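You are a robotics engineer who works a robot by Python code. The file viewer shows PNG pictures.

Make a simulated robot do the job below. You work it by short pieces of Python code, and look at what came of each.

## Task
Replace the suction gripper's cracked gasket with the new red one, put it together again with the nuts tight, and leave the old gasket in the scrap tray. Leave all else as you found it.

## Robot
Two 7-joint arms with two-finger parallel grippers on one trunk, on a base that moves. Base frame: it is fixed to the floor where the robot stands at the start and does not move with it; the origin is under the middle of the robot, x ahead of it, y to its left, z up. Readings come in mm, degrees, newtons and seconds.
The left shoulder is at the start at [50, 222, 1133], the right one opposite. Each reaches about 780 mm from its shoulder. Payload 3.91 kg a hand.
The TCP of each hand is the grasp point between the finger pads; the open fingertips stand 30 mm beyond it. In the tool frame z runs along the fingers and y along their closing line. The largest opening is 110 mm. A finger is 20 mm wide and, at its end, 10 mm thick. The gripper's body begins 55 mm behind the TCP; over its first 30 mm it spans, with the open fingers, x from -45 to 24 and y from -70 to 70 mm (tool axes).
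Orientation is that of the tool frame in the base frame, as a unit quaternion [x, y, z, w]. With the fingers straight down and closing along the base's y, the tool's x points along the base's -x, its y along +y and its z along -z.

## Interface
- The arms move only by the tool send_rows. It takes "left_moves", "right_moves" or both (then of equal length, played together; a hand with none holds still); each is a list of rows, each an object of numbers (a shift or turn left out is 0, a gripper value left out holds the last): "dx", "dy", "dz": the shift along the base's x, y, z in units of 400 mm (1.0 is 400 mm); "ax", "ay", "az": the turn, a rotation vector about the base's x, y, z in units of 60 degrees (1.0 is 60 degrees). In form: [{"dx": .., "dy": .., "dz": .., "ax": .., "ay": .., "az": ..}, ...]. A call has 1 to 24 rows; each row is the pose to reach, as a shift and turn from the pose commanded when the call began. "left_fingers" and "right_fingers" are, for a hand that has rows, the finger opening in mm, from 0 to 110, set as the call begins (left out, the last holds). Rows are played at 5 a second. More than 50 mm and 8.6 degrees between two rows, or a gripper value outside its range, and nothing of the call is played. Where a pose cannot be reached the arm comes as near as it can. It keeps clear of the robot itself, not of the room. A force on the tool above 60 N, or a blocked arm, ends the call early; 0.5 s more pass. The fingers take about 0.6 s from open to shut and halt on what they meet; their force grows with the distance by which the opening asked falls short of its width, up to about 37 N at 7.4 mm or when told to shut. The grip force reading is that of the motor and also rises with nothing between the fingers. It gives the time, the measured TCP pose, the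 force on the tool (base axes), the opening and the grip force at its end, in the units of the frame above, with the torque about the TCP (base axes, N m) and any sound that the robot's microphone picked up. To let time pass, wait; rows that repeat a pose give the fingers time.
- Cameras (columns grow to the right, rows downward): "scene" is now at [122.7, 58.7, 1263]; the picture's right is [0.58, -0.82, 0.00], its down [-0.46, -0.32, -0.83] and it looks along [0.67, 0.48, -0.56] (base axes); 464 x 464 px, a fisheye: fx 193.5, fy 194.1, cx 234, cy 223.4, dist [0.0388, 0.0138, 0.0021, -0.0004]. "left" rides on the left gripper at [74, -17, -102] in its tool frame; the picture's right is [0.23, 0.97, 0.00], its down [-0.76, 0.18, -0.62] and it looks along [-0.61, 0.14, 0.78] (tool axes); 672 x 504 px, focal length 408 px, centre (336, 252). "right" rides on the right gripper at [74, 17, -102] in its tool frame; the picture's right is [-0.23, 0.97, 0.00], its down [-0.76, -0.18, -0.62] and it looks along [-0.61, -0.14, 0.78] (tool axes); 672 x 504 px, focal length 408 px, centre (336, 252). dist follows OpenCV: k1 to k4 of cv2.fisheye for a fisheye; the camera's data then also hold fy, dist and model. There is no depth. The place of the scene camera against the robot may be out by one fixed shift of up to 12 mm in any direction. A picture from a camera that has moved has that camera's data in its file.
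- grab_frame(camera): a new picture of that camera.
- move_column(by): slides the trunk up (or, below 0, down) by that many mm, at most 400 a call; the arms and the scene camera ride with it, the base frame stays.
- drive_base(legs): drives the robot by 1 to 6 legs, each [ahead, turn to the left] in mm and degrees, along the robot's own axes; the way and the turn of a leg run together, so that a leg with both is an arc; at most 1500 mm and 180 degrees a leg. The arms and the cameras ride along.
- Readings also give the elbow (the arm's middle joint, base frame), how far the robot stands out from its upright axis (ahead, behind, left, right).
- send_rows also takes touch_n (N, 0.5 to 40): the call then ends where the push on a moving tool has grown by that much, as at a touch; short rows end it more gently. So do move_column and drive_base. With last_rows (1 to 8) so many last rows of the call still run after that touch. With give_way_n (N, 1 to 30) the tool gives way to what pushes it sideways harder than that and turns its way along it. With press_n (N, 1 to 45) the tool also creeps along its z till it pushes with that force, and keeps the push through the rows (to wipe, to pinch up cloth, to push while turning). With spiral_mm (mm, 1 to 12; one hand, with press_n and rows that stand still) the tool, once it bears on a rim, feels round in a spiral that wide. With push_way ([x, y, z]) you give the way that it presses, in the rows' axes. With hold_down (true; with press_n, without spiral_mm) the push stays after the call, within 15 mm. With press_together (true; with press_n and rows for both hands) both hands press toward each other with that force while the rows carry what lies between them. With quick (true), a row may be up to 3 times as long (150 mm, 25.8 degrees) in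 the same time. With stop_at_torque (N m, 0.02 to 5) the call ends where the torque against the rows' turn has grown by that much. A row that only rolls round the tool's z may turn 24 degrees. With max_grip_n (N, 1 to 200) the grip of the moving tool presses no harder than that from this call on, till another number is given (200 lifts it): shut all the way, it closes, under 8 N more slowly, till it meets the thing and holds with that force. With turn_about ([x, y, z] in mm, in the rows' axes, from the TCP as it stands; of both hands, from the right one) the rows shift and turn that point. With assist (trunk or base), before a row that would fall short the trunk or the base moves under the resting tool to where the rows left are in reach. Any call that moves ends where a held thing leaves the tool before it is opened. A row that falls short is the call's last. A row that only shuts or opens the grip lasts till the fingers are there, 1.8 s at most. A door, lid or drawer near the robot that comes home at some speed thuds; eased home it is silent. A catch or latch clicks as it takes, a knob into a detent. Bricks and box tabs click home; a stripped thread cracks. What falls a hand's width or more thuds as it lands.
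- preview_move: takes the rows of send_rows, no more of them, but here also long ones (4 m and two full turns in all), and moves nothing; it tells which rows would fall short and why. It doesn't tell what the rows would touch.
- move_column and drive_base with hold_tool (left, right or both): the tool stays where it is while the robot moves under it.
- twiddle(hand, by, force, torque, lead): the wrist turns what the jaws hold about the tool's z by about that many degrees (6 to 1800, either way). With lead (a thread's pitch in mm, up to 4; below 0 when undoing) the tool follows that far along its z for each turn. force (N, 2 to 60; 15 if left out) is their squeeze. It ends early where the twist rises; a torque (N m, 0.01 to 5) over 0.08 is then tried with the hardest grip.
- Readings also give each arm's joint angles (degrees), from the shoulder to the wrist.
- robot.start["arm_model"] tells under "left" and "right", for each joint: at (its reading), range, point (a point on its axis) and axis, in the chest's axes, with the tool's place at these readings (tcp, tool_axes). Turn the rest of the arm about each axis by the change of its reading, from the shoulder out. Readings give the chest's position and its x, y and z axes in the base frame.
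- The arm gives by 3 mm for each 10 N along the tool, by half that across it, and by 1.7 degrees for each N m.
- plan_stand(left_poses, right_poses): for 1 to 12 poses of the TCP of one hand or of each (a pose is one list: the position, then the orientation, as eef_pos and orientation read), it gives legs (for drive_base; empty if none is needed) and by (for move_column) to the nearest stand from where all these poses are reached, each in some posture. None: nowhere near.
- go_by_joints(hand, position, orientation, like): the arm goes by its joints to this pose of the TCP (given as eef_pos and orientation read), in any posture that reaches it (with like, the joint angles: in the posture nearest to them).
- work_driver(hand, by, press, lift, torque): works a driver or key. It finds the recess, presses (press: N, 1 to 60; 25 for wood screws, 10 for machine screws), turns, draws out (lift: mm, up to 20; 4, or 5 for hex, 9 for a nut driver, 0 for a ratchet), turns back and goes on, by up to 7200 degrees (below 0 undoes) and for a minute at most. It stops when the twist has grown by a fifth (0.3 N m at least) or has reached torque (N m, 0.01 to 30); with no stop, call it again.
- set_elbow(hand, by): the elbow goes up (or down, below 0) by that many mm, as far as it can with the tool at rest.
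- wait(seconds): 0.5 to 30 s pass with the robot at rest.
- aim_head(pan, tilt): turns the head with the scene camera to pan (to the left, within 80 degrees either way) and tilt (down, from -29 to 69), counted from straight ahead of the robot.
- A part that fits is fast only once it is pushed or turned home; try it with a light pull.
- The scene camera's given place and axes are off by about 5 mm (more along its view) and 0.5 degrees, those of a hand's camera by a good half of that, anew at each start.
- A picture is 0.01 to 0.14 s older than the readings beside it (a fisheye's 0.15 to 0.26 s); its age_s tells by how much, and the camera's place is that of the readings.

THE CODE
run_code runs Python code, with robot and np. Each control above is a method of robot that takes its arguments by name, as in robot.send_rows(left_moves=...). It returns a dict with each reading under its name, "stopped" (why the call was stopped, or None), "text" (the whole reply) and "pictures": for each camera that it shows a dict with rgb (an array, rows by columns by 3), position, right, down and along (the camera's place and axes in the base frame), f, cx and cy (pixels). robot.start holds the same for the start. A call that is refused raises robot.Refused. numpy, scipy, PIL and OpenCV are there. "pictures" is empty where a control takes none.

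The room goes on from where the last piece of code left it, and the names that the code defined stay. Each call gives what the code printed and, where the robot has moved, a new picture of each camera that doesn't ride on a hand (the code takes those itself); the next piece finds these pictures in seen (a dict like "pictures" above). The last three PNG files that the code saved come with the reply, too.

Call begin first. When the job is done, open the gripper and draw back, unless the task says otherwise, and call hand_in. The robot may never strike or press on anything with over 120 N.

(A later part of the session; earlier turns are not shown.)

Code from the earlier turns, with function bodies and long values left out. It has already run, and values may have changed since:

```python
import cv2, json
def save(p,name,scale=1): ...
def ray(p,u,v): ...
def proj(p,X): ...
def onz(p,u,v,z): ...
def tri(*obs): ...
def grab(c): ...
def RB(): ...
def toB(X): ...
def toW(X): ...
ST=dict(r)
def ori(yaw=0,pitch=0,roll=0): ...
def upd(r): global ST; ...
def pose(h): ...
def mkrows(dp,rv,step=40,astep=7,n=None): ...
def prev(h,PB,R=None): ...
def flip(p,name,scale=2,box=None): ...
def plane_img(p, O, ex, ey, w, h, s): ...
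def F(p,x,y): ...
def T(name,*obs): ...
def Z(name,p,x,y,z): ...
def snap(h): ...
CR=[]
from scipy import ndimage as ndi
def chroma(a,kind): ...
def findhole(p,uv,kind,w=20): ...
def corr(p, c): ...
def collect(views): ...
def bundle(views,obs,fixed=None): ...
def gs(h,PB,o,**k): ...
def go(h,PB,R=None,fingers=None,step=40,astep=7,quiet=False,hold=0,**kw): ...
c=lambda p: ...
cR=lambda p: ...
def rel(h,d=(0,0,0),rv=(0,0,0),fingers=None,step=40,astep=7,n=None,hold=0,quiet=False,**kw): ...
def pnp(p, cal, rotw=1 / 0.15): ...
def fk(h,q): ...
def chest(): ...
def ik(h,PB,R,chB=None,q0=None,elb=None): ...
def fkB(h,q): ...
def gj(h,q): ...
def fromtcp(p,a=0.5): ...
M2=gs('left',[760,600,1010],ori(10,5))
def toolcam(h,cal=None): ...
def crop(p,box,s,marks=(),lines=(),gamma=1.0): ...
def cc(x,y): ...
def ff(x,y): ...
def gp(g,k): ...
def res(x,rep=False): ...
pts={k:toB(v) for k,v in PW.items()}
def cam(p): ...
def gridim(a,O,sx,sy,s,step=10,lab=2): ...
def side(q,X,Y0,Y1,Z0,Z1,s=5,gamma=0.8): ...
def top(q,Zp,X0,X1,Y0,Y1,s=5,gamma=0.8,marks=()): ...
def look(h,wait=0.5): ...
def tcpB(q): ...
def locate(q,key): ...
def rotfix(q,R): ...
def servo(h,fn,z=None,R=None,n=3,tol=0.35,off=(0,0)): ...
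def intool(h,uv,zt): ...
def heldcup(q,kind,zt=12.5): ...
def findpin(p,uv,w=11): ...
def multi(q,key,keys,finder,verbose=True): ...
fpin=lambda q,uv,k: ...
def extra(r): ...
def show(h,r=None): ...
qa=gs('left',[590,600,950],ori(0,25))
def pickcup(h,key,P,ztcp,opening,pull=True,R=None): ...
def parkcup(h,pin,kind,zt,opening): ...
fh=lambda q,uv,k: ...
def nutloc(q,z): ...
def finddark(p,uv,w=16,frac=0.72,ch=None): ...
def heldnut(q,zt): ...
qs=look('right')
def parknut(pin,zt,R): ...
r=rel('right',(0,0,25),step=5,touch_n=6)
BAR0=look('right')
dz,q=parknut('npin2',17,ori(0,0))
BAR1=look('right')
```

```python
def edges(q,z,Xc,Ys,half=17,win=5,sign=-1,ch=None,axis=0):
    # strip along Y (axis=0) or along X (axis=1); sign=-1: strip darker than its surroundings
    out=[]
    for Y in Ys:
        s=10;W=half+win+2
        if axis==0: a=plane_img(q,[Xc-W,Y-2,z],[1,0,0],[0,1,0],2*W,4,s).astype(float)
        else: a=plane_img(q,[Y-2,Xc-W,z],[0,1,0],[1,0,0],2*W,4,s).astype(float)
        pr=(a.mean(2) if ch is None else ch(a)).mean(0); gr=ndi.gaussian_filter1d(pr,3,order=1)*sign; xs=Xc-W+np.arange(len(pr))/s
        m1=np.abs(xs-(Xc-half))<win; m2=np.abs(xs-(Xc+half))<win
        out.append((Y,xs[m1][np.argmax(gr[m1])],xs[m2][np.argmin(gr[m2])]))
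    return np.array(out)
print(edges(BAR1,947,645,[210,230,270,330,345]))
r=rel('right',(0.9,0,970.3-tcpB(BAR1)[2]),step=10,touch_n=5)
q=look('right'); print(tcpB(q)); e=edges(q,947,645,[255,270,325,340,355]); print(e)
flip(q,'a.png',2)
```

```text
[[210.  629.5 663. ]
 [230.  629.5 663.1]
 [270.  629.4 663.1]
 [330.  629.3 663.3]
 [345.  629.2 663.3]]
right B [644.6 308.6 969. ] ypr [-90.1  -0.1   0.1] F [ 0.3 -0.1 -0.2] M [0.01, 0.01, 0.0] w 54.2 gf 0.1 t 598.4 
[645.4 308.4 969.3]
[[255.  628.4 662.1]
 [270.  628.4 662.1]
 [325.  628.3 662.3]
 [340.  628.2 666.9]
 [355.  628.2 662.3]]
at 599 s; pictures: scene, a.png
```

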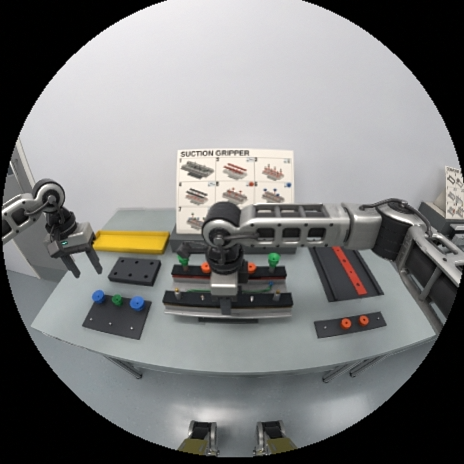

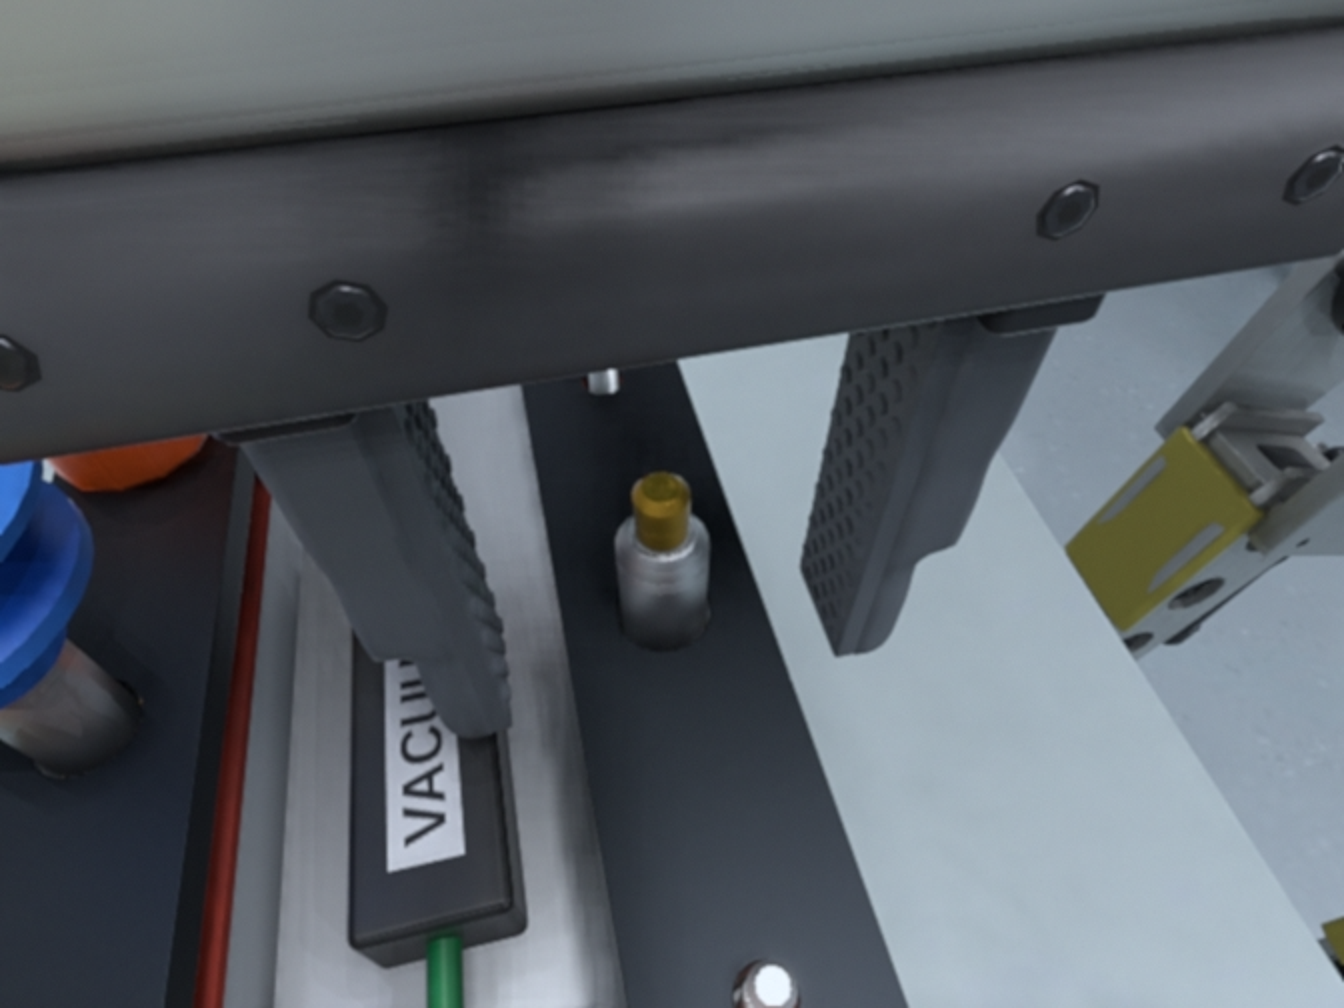

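```python
r=rel('right',fingers=0,hold=4,max_grip_n=200)
TB=[look('right')]; show('right')
for dz in [3,5,8]:
    r=rel('right',(0,0,dz),step=1.5,hold=2,touch_n=12); TB.append(look('right')); show('right')
    if r['stopped']: break
flip(TB[-1],'a.png',1.5)
```

```text
right B [644.5 308.6 969. ] ypr [-90.1   0.    0. ] F [-0.1  0.1 -0.1] M [0.01, 0.02, 0.03] w 33.7 gf 36.5 t 600.2 
right B [644.5 308.6 969. ] ypr [-90.1   0.    0. ] F [ 0.4  0.5 -0.2] M [-0.02, -0.02, -0.01] w 33.7 gf 37.0 t 600.7 
right B [646.  309.1 972.1] ypr [-90.1   0.    0. ] F [-0.4 -0.2 -2. ] M [-0.01, 0.01, -0.01] w 33.7 gf 36.1 t 601.7 
right B [646.1 309.1 972.1] ypr [-90.1   0.    0. ] F [-0.  -0.5 -1.9] M [0.01, 0.01, 0.0] w 33.7 gf 36.5 t 602.2 
right B [645.6 307.9 976.8] ypr [-90.1  -0.1  -0.1] F [-0.1 -0.2 -1.8] M [-0.01, 0.0, 0.01] w 33.7 gf 37.1 t 603.6 
right B [645.6 307.9 976.8] ypr [-90.1   0.    0. ] F [-0.2  0.3 -2. ] M [0.02, -0.06, 0.02] w 33.7 gf 36.9 t 604.2 
right B [647.  308.1 986.2] ypr [-90.1   0.    0. ] F [ 0.1 -0.1 -2. ] M [0.04, -0.0, -0.01] w 33.7 gf 37.5 t 605.9 
right B [647.  308.1 985.9] ypr [-90.1   0.    0. ] F [ 0.2 -0.1 -2.1] M [0.01, -0.0, -0.02] w 33.7 gf 36.9 t 606.4
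at 606 s; pictures: scene, a.png
```

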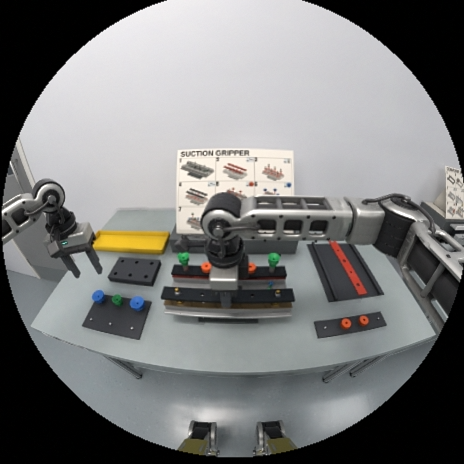

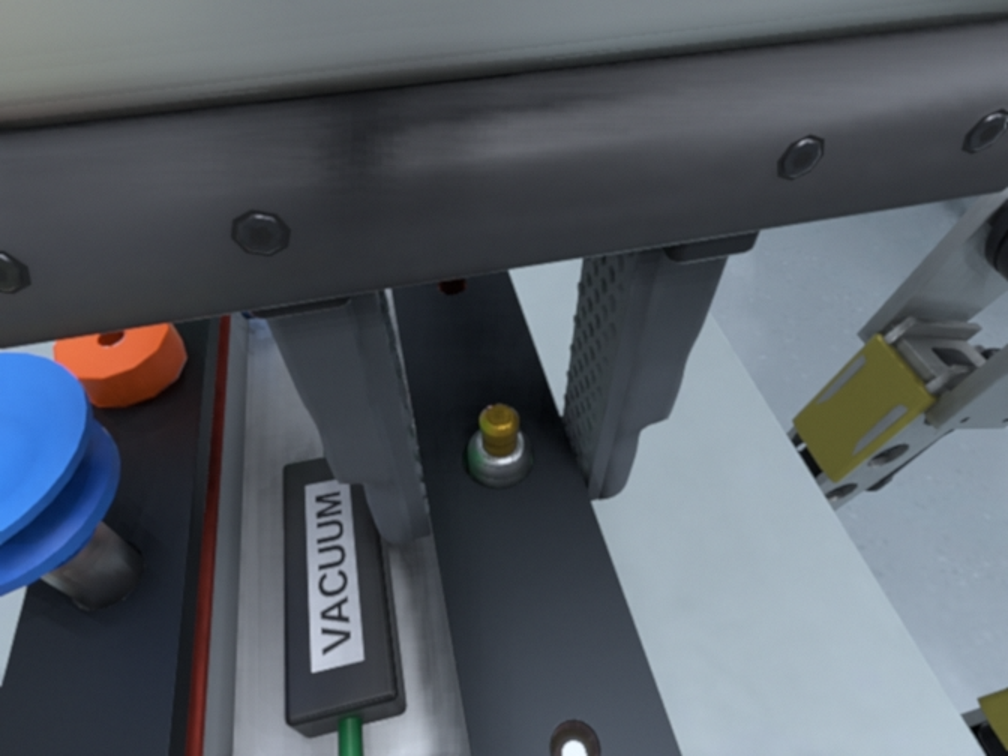

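```python
for dz in [10,16,20]:
    r=rel('right',(0,0,dz),step=2.5,hold=2,touch_n=8); TB.append(look('right'))
    if r['stopped']: break
flip(TB[-2],'a.png',1.5); flip(TB[-1],'b.png',1.5)
S=grab('scene'); crop(S,(140,200,320,340),5).save('c.png')
print(prev('right',[550,280,882],ori(-90,0)))
```

```text
right B [645.  308.9 994.9] ypr [-90.1   0.    0. ] F [-0.3 -0.3 -1.9] M [0.05, -0.0, 0.0] w 33.7 gf 37.0 t 608.1 
right B [ 646.2  309.5 1011.6] ypr [-90.1   0.    0. ] F [ 0.   0.4 -2.3] M [0.02, -0.03, -0.02] w 33.7 gf 37.5 t 610.6 
right B [ 645.4  309.  1033.2] ypr [-90.1   0.    0. ] F [-0.2 -0.1 -2.1] M [0.04, -0.0, -0.02] w 33.7 gf 36.7 t 613.3 
every row is in reach
at 614 s; pictures: scene, a.png, b.png, c.png
```

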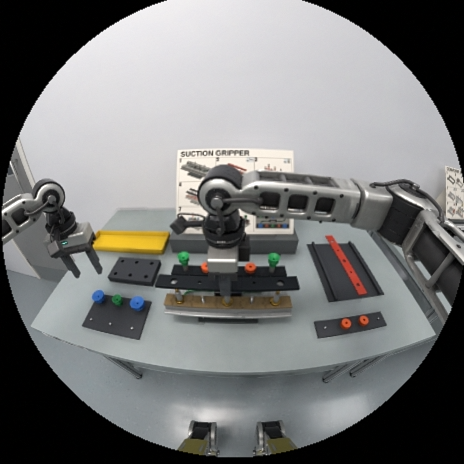

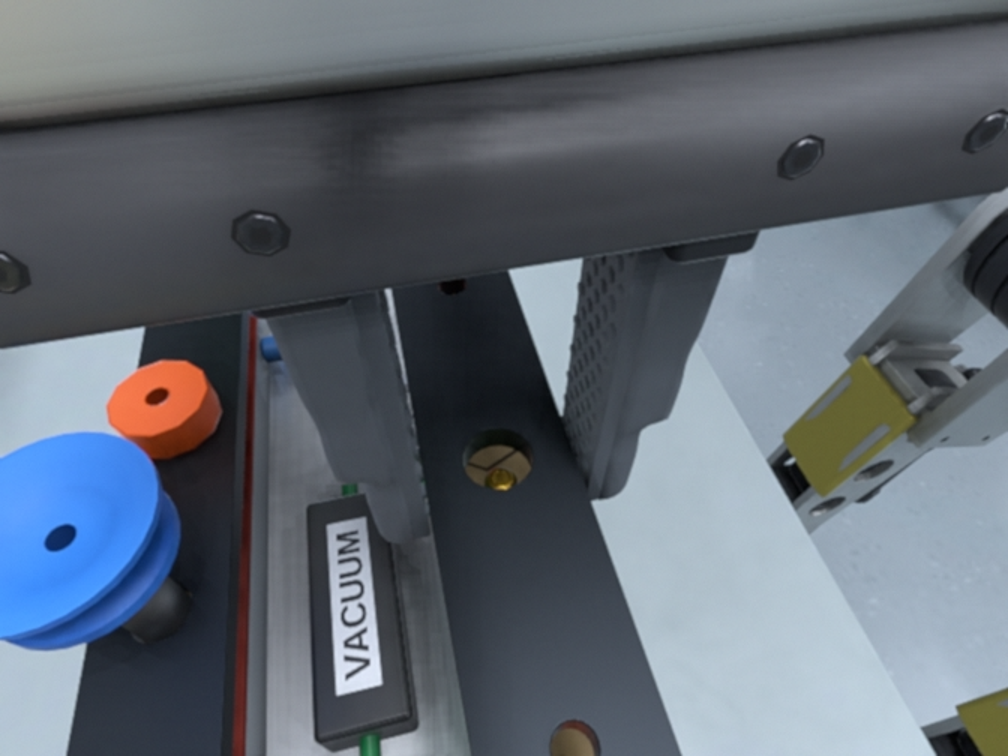

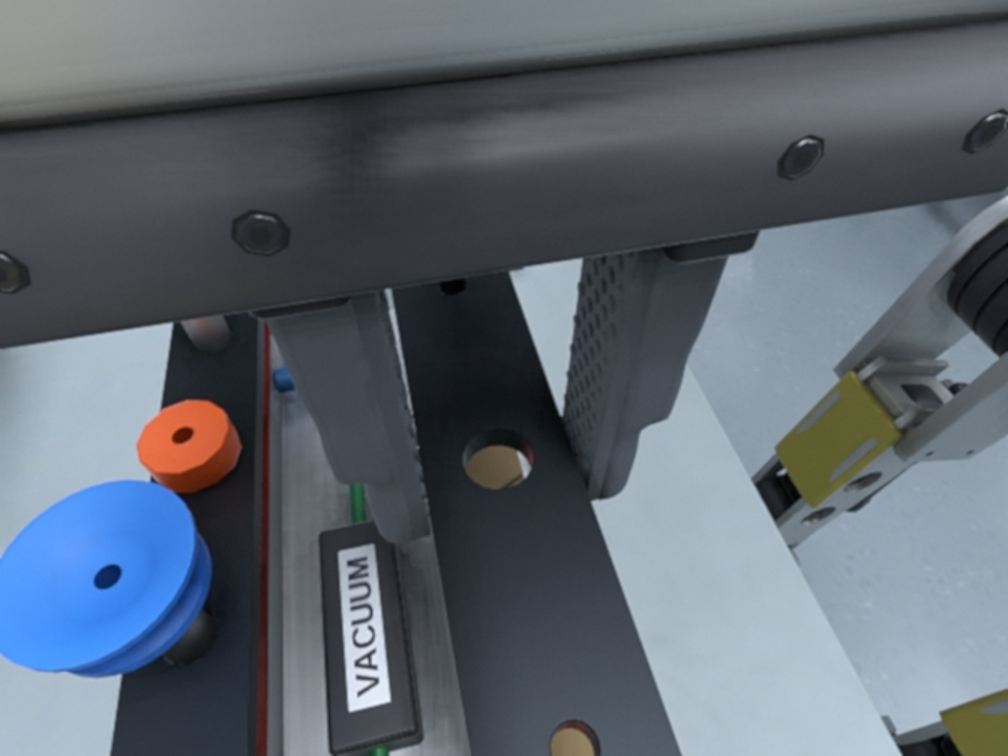

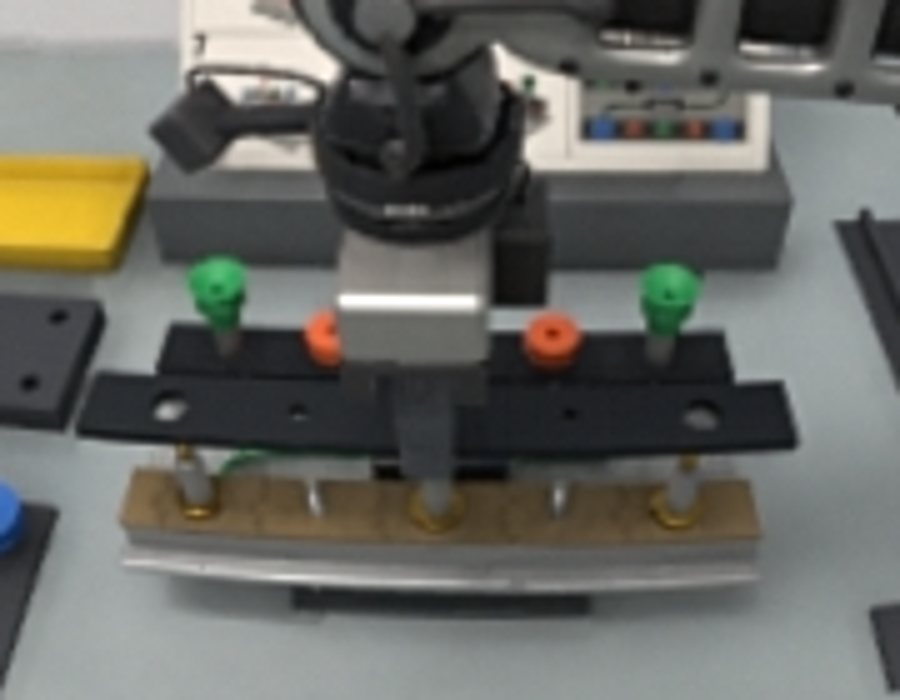

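```python
print([toB(onz(S,u,v,850)) for u,v in [(230,369),(160,367),(300,365)]])
go('right',[550,280,1033],ori(-90,0),step=15)
go('right',[550,280,960],ori(-90,0),step=15,touch_n=5)
q=look('right'); flip(q,'a.png',1.5)
top(q,850,470,650,130,350,4,0.8).save('b.png')
print(ST['right_joint angles'],toB(ST['right_elbow']))
```

```text
[array([503.4, 290.2, 850. ]), array([491.8, 457.4, 850. ]), array([506.1, 123.3, 850. ])]
right B [ 549.5  279.4 1031.4] ypr [-90.1   0.    0. ] F [-0.   0.6 -2.2] M [0.01, -0.03, -0.02] w 33.7 gf 37.1 t 615.6 
right B [549.3 278.7 960.9] ypr [-90.1  -0.1  -0.1] F [-0.  -0.4 -2.4] M [-0.01, 0.01, -0.03] w 33.7 gf 37.3 t 618.8 
[82.8, 16.7, -96.3, 117.2, -99.9, 85.8, 12.4] [ 593.2   -5.9 1176.3]
at 619 s; pictures: scene, a.png, b.png
```

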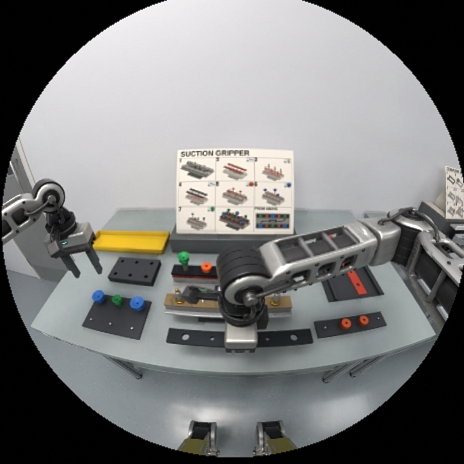

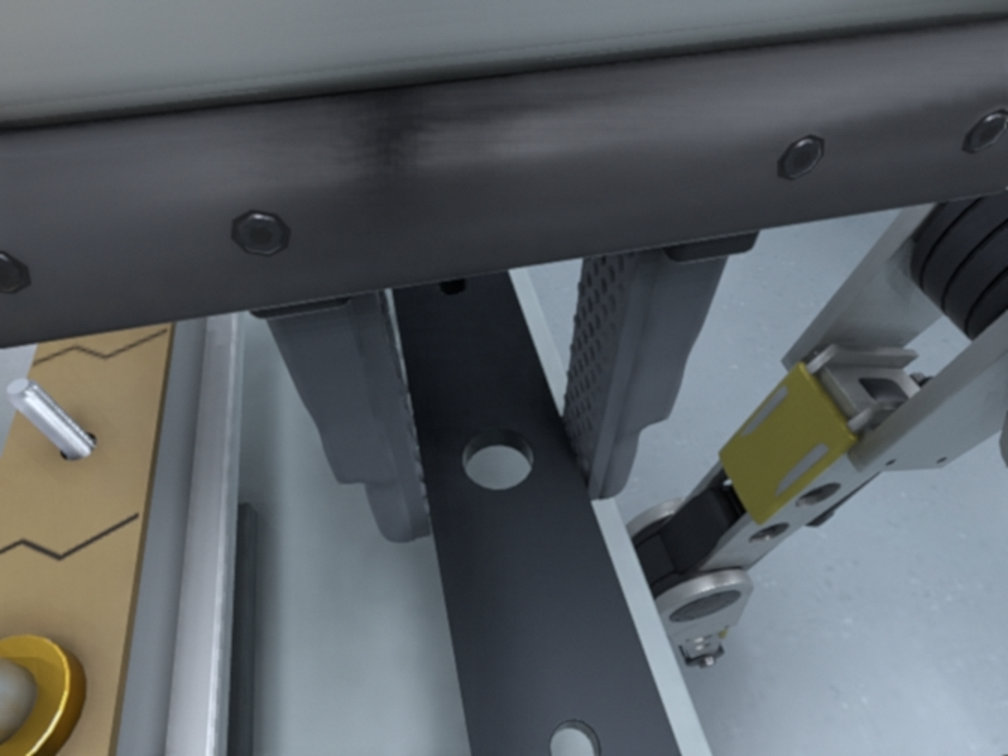

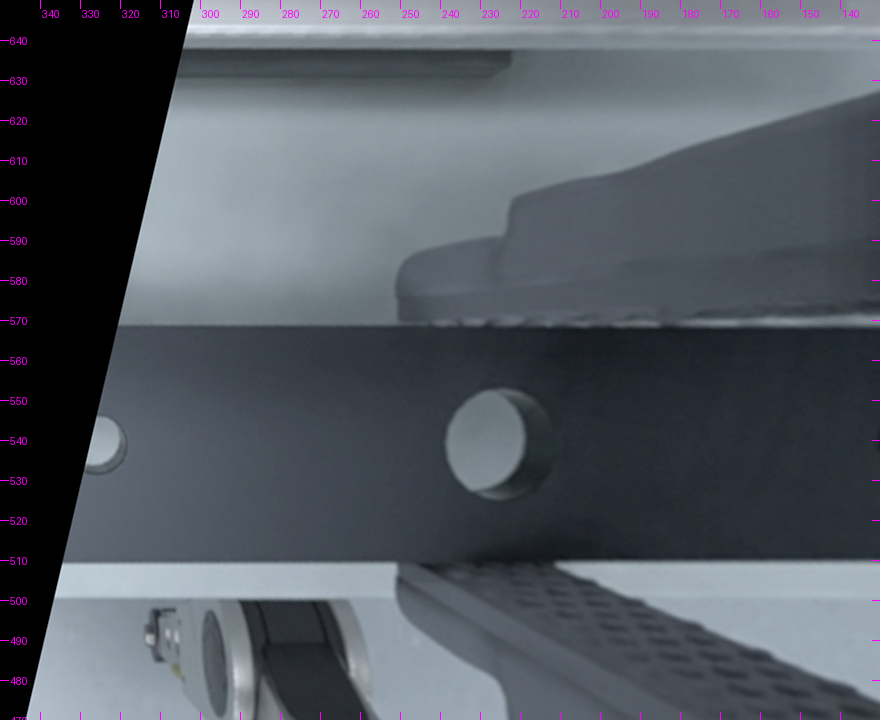

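```python
r=rel('right',(0,0,-68),step=10,touch_n=5)
if not r['stopped']:
    r=rel('right',(0,0,-18),step=1.5,touch_n=4)
q=look('right'); show('right'); print(tcpB(q)); flip(q,'a.png',1.5)
```

```text
right B [549.7 279.7 892.2] ypr [-90.1  -0.1   0.1] F [ 0.2  1.1 -2.3] M [0.03, -0.01, 0.0] w 33.7 gf 37.0 t 622.5 
right B [549.6 281.2 880.5] ypr [-90.1   0.    0. ] F [ 0.2  0.8 -1.2] M [-0.0, -0.01, 0.02] w 33.7 gf 36.8 t 625.0 STOP stopped in row 10 (right hand): the force on the tool changed by as much as was asked; the comm
right B [550.6 279.3 879.1] ypr [-89.9   0.1  -0.1] F [-0.3 -0.2 -1.7] M [-0.01, 0.01, 0.0] w 33.7 gf 37.4 t 625.5 
[551.  279.5 879. ]
at 626 s; pictures: scene, a.png
```

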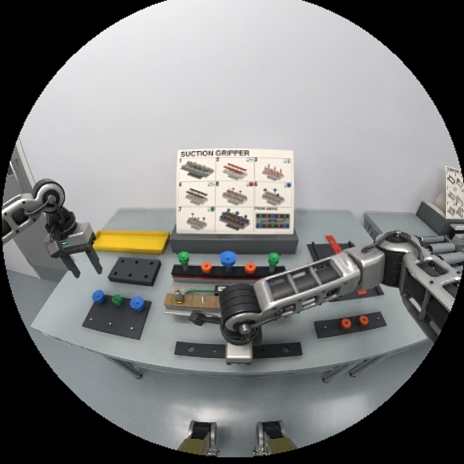

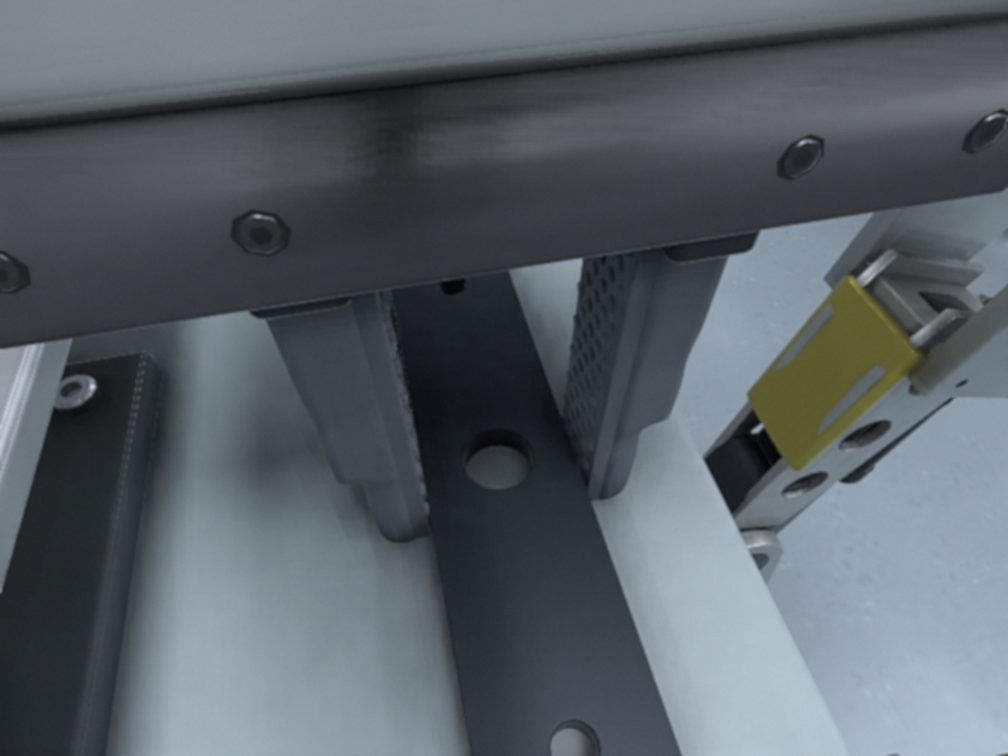

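```python
rel('right',fingers=52,hold=3,quiet=True)
rel('right',(0,0,30),step=6,quiet=True)
q=look('right'); BARP=q
rel('right',(0,0,130),step=20,quiet=True)
go('right',[620,-60,1060],ori(-45,0),quiet=True)
go('left',[600,400,1050],ori(0,0),fingers=34,quiet=True)
SA=cam(gs('left',[565,365,990],ori(0,35))); flip(SA,'a.png')
go('left',[645,422.4,1030],ori(0,0),quiet=True)
SB=look('left'); flip(SB,'b.png')
side(SA,645,280,460,900,990,7).save('c.png')
```

```text
left B [565.  366.  991.2] ypr [  0.1 -34.9  -0.4] F [-0.1 -0.1  0.2] M [-0.01, 0.01, 0.02] w 34.3 gf 0.1 t 636.8
at 639 s; pictures: scene, a.png, b.png, c.png
```

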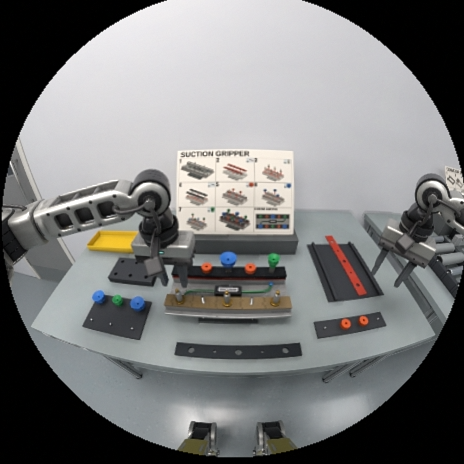

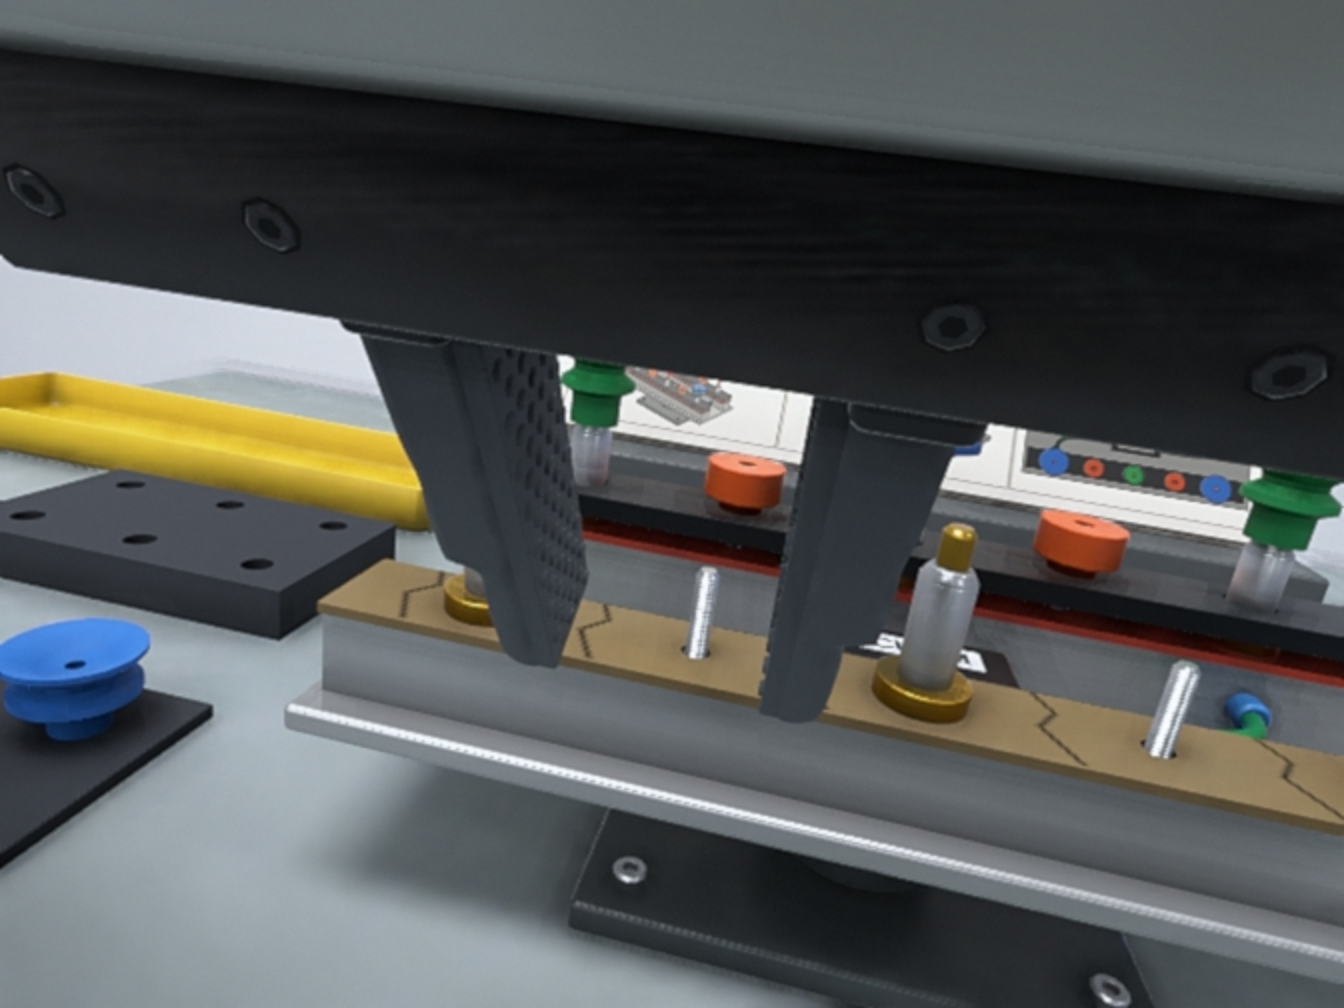

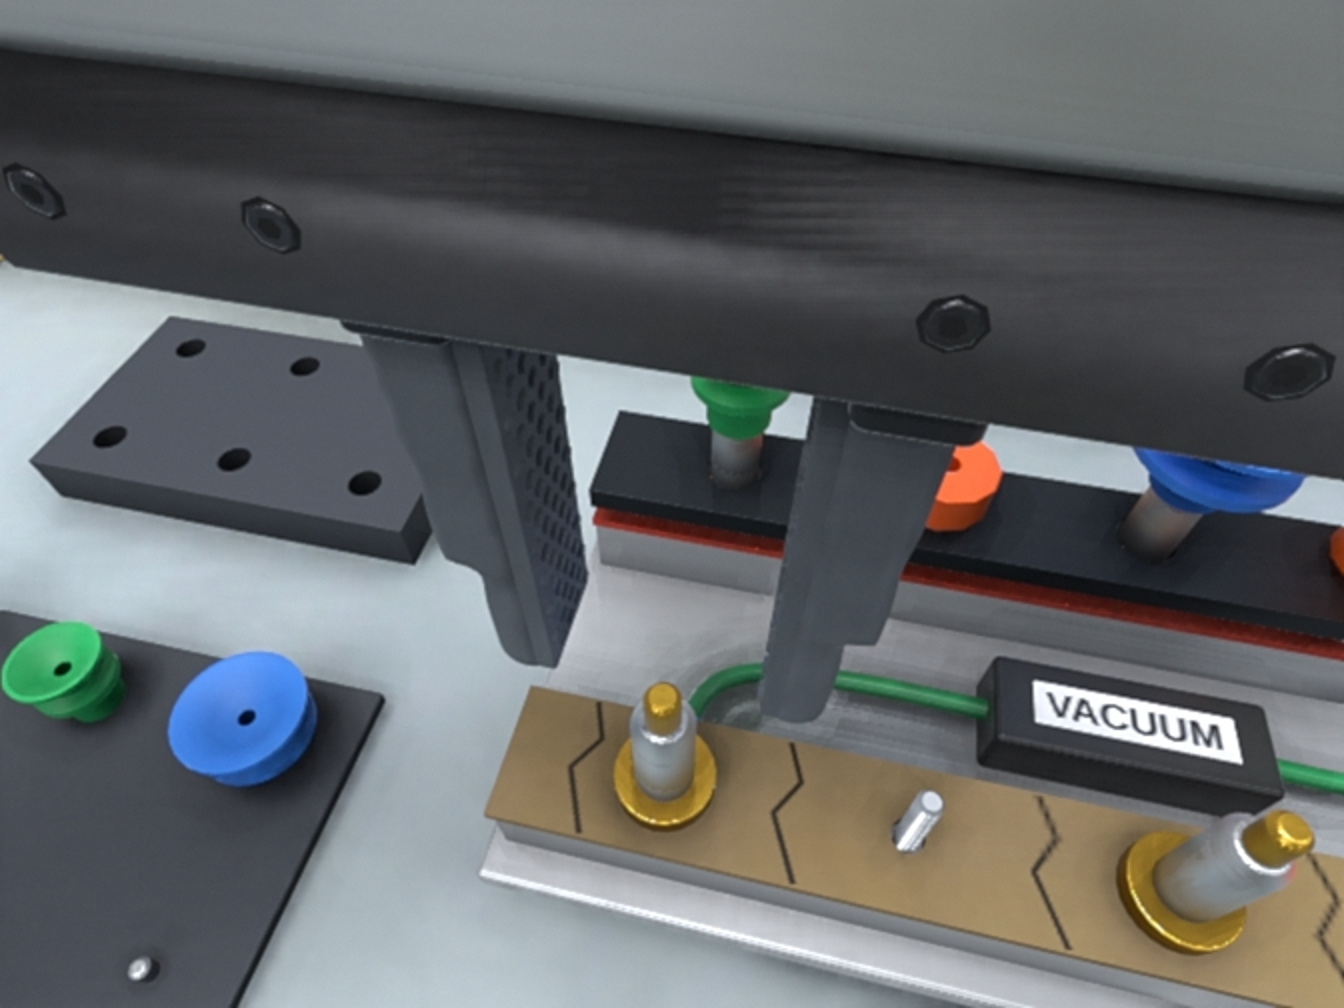

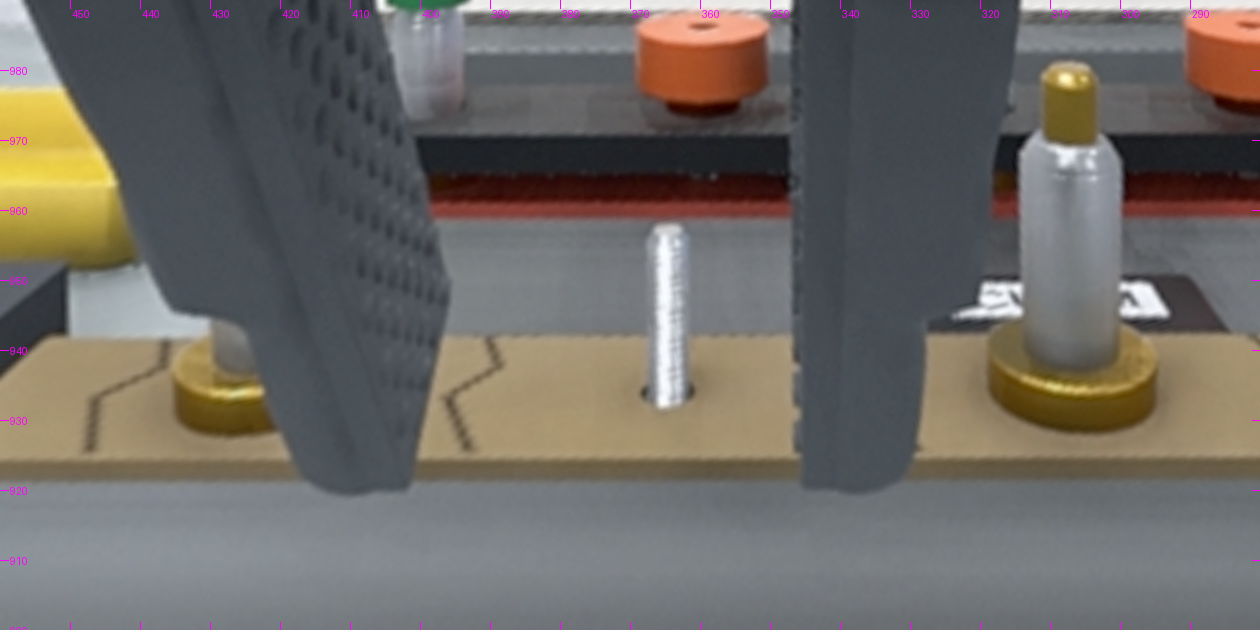

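```python
def findtip(p,uv,w=26):
    u,v=int(round(uv[0])),int(round(uv[1]))
    if not(w<u<671-w and w<v<503-w): return None
    a=p['rgb'][v-w:v+w+1,u-w:u+w+1].astype(float)
    R_,G_,B_=a[...,0],a[...,1],a[...,2]
    m=(B_<0.48*R_)&(G_>0.58*R_)&(G_<1.0*R_)&(R_>30)
    m=ndi.binary_opening(ndi.binary_fill_holes(ndi.binary_closing(m)),iterations=1)
    lab,n=ndi.label(m); best=None
    for i in range(1,n+1):
        mm=lab==i
        if mm.sum()<40 or mm[0].any() or mm[-1].any() or mm[:,0].any() or mm[:,-1].any(): continue
        yy,xx=np.nonzero(mm)
        hull=cv2.convexHull(np.c_[xx,yy].astype('i4')); mk=np.zeros(mm.shape,'u1'); cv2.fillConvexPoly(mk,hull,1)
        yy,xx=np.nonzero(mk)
        q=np.array([xx.mean()+u-w+0.5,yy.mean()+v-w+0.5]); d=np.linalg.norm(q-uv)
        if best is None or d<best[0]: best=(d,q)
    return None if best is None else best[1]
def tiploc(q,P):
    uv=findtip(q,proj(q,toW(P)))
    return None if uv is None else toB(onz(q,*uv,P[2]))
def heldtip(q,zt):
    uv=findtip(q,proj(toolcam(q['hand']),[0,0,zt]))
    return None if uv is None else intool(q['hand'],uv,zt)
print(tiploc(SB,[645,422.4,975.5]),tiploc(SB,[645,307.5,975.5]),tcpB(SB))
P=np.array([645,422.4,975.5])
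q,d=servo('left',lambda q:tiploc(q,P),R=ori(0,0),n=1,tol=0.6)
r=rel('left',(0,0,975-tcpB(q)[2]),step=10,touch_n=5)
q,d=servo('left',lambda q:tiploc(q,P),n=2,tol=0.6)
flip(q,'a.png',2,(136,40,536,380))
r=rel('left',fingers=0,hold=4,max_grip_n=25)
qa=look('left'); zt=tcpB(qa)[2]-975.5; print(zt,heldtip(qa,zt))
for i in range(3):
    r=rel('left',(0,0,3),step=1.5,hold=1)
r=rel('left',(0,0,30),step=4,touch_n=10)
q=look('left'); print(heldtip(q,zt),tcpB(q)); flip(q,'b.png',2,(136,40,536,380))
S=grab('scene'); crop(S,(120,220,260,340),6).save('c.png')
```

```text
[644.8 422.7 975.5] [644.7 308.1 975.5] [ 645.5  421.3 1030.3]
 servo target [644.8 422.6 975.5] tcp [ 645.5  421.2 1030.3] d [-0.66, 1.38, 0.0] rv [-0.44, 0.2, 0.21]
 servo target [645.4 422.7 975.5] tcp [ 645.   422.7 1030.2] d [0.37, 0.06, 0.0] rv [0.1, 0.2, 0.2]
left B [647.1 424.5 975.7] ypr [-0.3 -0.2 -0.1] F [-0.5  0.1 -0.5] M [-0.01, 0.02, 0.01] w 34.3 gf 0.0 t 642.8 
 servo target [645.1 422.8 975.5] tcp [646.5 424.  975.9] d [-1.38, -1.18, 0.0] rv [0.0, 0.0, 0.0]
 servo target [644.8 421.7 975.5] tcp [644.  421.4 976. ] d [0.76, 0.34, 0.0] rv [0.0, 0.0, 0.0]
 servo target [644.8 421.7 975.5] tcp [644.1 421.4 976. ] d [0.69, 0.28, 0.0] rv [0.0, 0.0, 0.0]
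left B [644.1 421.4 975.3] ypr [-0.3  0.2 -0.1] F [ 0.  -0.1 -0. ] M [-0.02, -0.0, 0.03] w 12.8 gf 22.1 t 647.2 
-0.38241065670626995 [ 0.5  0.  -0.4]
left B [647.  422.4 978.8] ypr [-0.2  0.4 -0.1] F [-0.6  0.4 -1.2] M [0.01, 0.02, -0.01] w 12.8 gf 21.9 t 648.5 
left B [645.1 422.3 980.5] ypr [-0.2  0.2  0. ] F [ 0.   0.5 -1.1] M [0.1, 0.01, 0.01] w 12.8 gf 21.8 t 649.2 
left B [645.5 422.8 983.8] ypr [-0.2  0.2 -0.1] F [-0.7  0.2 -0.3] M [0.04, 0.04, 0.0] w 12.8 gf 21.5 t 649.8 
left B [ 645.4  422.2 1015.4] ypr [-0.2  0.2 -0.1] F [ 0.2  0.4 -0.2] M [-0.01, 0.04, 0.05] w 12.8 gf 22.0 t 651.8 
[-0.1  0.5 -0.4] [ 645.1  422.1 1014.7]
at 652 s; pictures: scene, a.png, b.png, c.png
```

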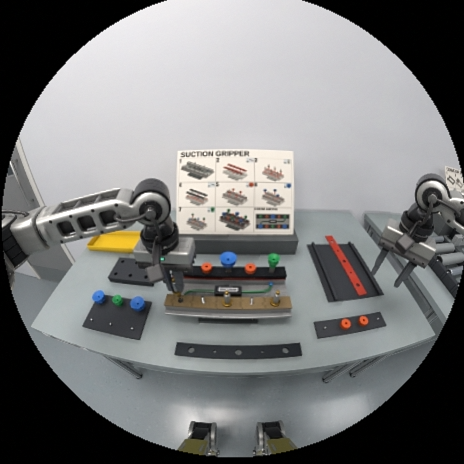

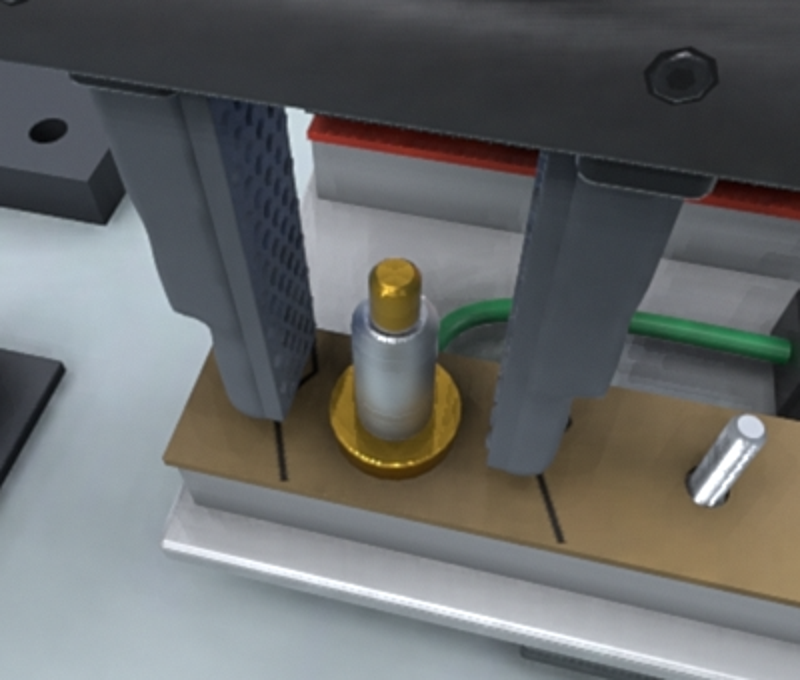

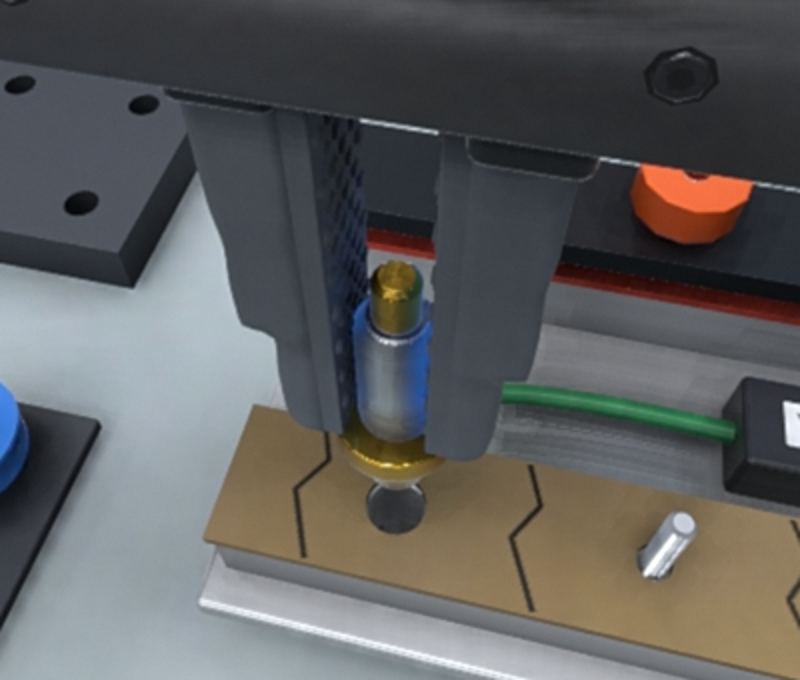

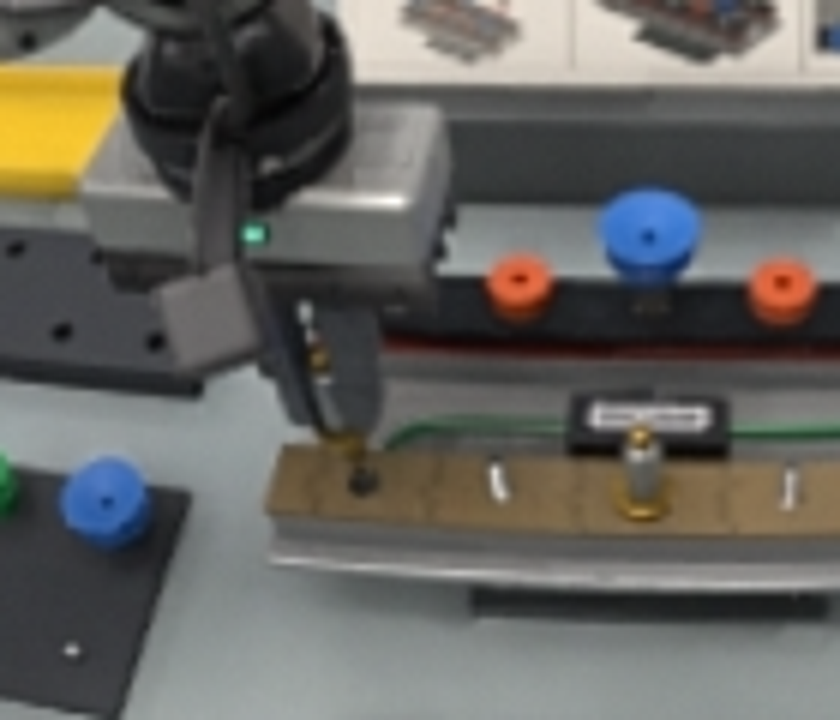

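```python
def circfit(q,P,r0,sign=1,ch=None,search=3.0,dr=1.5,arc=None):
    # fit a circle edge on the plane z=P[2]; sign=1: darker inside
    s=8;W=r0+search+dr+2
    a=plane_img(q,[P[0]-W,P[1]-W,P[2]],[1,0,0],[0,1,0],2*W,2*W,s).astype(float)
    g=a.mean(2) if ch is None else ch(a)
    g=np.log(np.maximum(g,0)+10)
    gx=ndi.gaussian_filter(g,2.5,order=(0,1))*s;gy=ndi.gaussian_filter(g,2.5,order=(1,0))*s
    th=np.radians(np.arange(0,360,6) if arc is None else np.arange(arc[0],arc[1],4)); c_,s_=np.cos(th),np.sin(th)
    def score(x):
        u=(W+x[0]+x[2]*c_)*s;v=(W+x[1]+x[2]*s_)*s
        d=sign*(ndi.map_coordinates(gx,[v,u],order=1)*c_+ndi.map_coordinates(gy,[v,u],order=1)*s_)
        return -np.mean(np.sign(d)*np.sqrt(np.abs(d)+1e-4))
    best=min(((score([x,y,r]),x,y,r) for x in np.arange(-search,search+.01,.5) for y in np.arange(-search,search+.01,.5) for r in np.arange(r0-dr,r0+dr+.01,.5)))
    from scipy.optimize import minimize
    if dr>0:
        o=minimize(score,best[1:],method='Nelder-Mead',options=dict(xatol=0.02,fatol=1e-4,initial_simplex=np.array(best[1:])+np.r_[np.zeros((1,3)),np.eye(3)*0.3])); xx=o.x
    else:
        o=minimize(lambda x:score([x[0],x[1],r0]),best[1:3],method='Nelder-Mead',options=dict(xatol=0.02,fatol=1e-4,initial_simplex=np.array(best[1:3])+np.r_[np.zeros((1,2)),np.eye(2)*0.3])); xx=np.r_[o.x,r0]
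    return np.array([P[0]+xx[0],P[1]+xx[1],P[2]]),xx[2],-o.fun
print('gasket hole',circfit(q,[645,422.4,934],6.5),tcpB(q))
rel('left',(0,0,45),step=15,quiet=True)
go('left',[700,560,1060],ori(0,0),step=30,quiet=True)
go('left',[760.5,578,1040],ori(10,0),step=30,quiet=True)
go('left',[760.5,578,965],ori(10,0),step=20)
q=look('left'); flip(q,'a.png')
for nm,(i,j) in dict(FL=(0,1),FM=(0,0),FR=(0,-1),BL=(1,1),BM=(1,0),BR=(1,-1)).items(): pts['h'+nm]=np.array([760.5+60*i,638+60*j,872.])
for k in ['hFR','hFM','hFL','hBR','hBM']: print(k,circfit(q,pts[k],6.5),circfit(cam(M2),pts[k],6.5))
print(tcpB(q),heldtip(q,zt))
```

```text
gasket hole (array([643.4, 421.6, 934. ]), np.float64(5.959433575868866), np.float64(0.6209246753264029)) [ 645.1  422.1 1014.7]
left B [761.6 576.9 966.6] ypr [ 9.9 -0.1  0.1] F [ 0.6 -0.4 -1.1] M [-0.01, 0.0, -0.01] w 12.8 gf 22.4 t 657.4 
hFR (array([760.6, 577.2, 872. ]), np.float64(6.824198785376057), np.float64(0.8202359238974868)) (array([759.1, 576.7, 872. ]), np.float64(6.777976077223299), np.float64(0.7938087945128292))
hFM (array([760.5, 637.5, 872. ]), np.float64(6.571161506077807), np.float64(1.0683013058740471)) (array([759.1, 636.9, 872. ]), np.float64(6.676189245541314), np.float64(0.885587781947957))
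hFL (array([760.3, 697.8, 872. ]), np.float64(6.494116926023322), np.float64(1.063963604784978)) (array([759.1, 697.2, 872. ]), np.float64(6.4551225547982405), np.float64(1.0454772893616053))
hBR (array([818.6, 574.8, 872. ]), np.float64(5.35587550151658), np.float64(0.058423811643191444)) (array([819.5, 576.6, 872. ]), np.float64(6.516373047468843), np.float64(0.9526380659270542))
hBM (array([823.6, 636.1, 872. ]), np.float64(5.060923244695179), np.float64(0.09376637154078654)) (array([819.4, 636.9, 872. ]), np.float64(6.430314476457465), np.float64(0.9447463457776386))
[761.  577.1 966.8] [ 0.4 -0.1 -0.4]
at 658 s; pictures: scene, a.png
```

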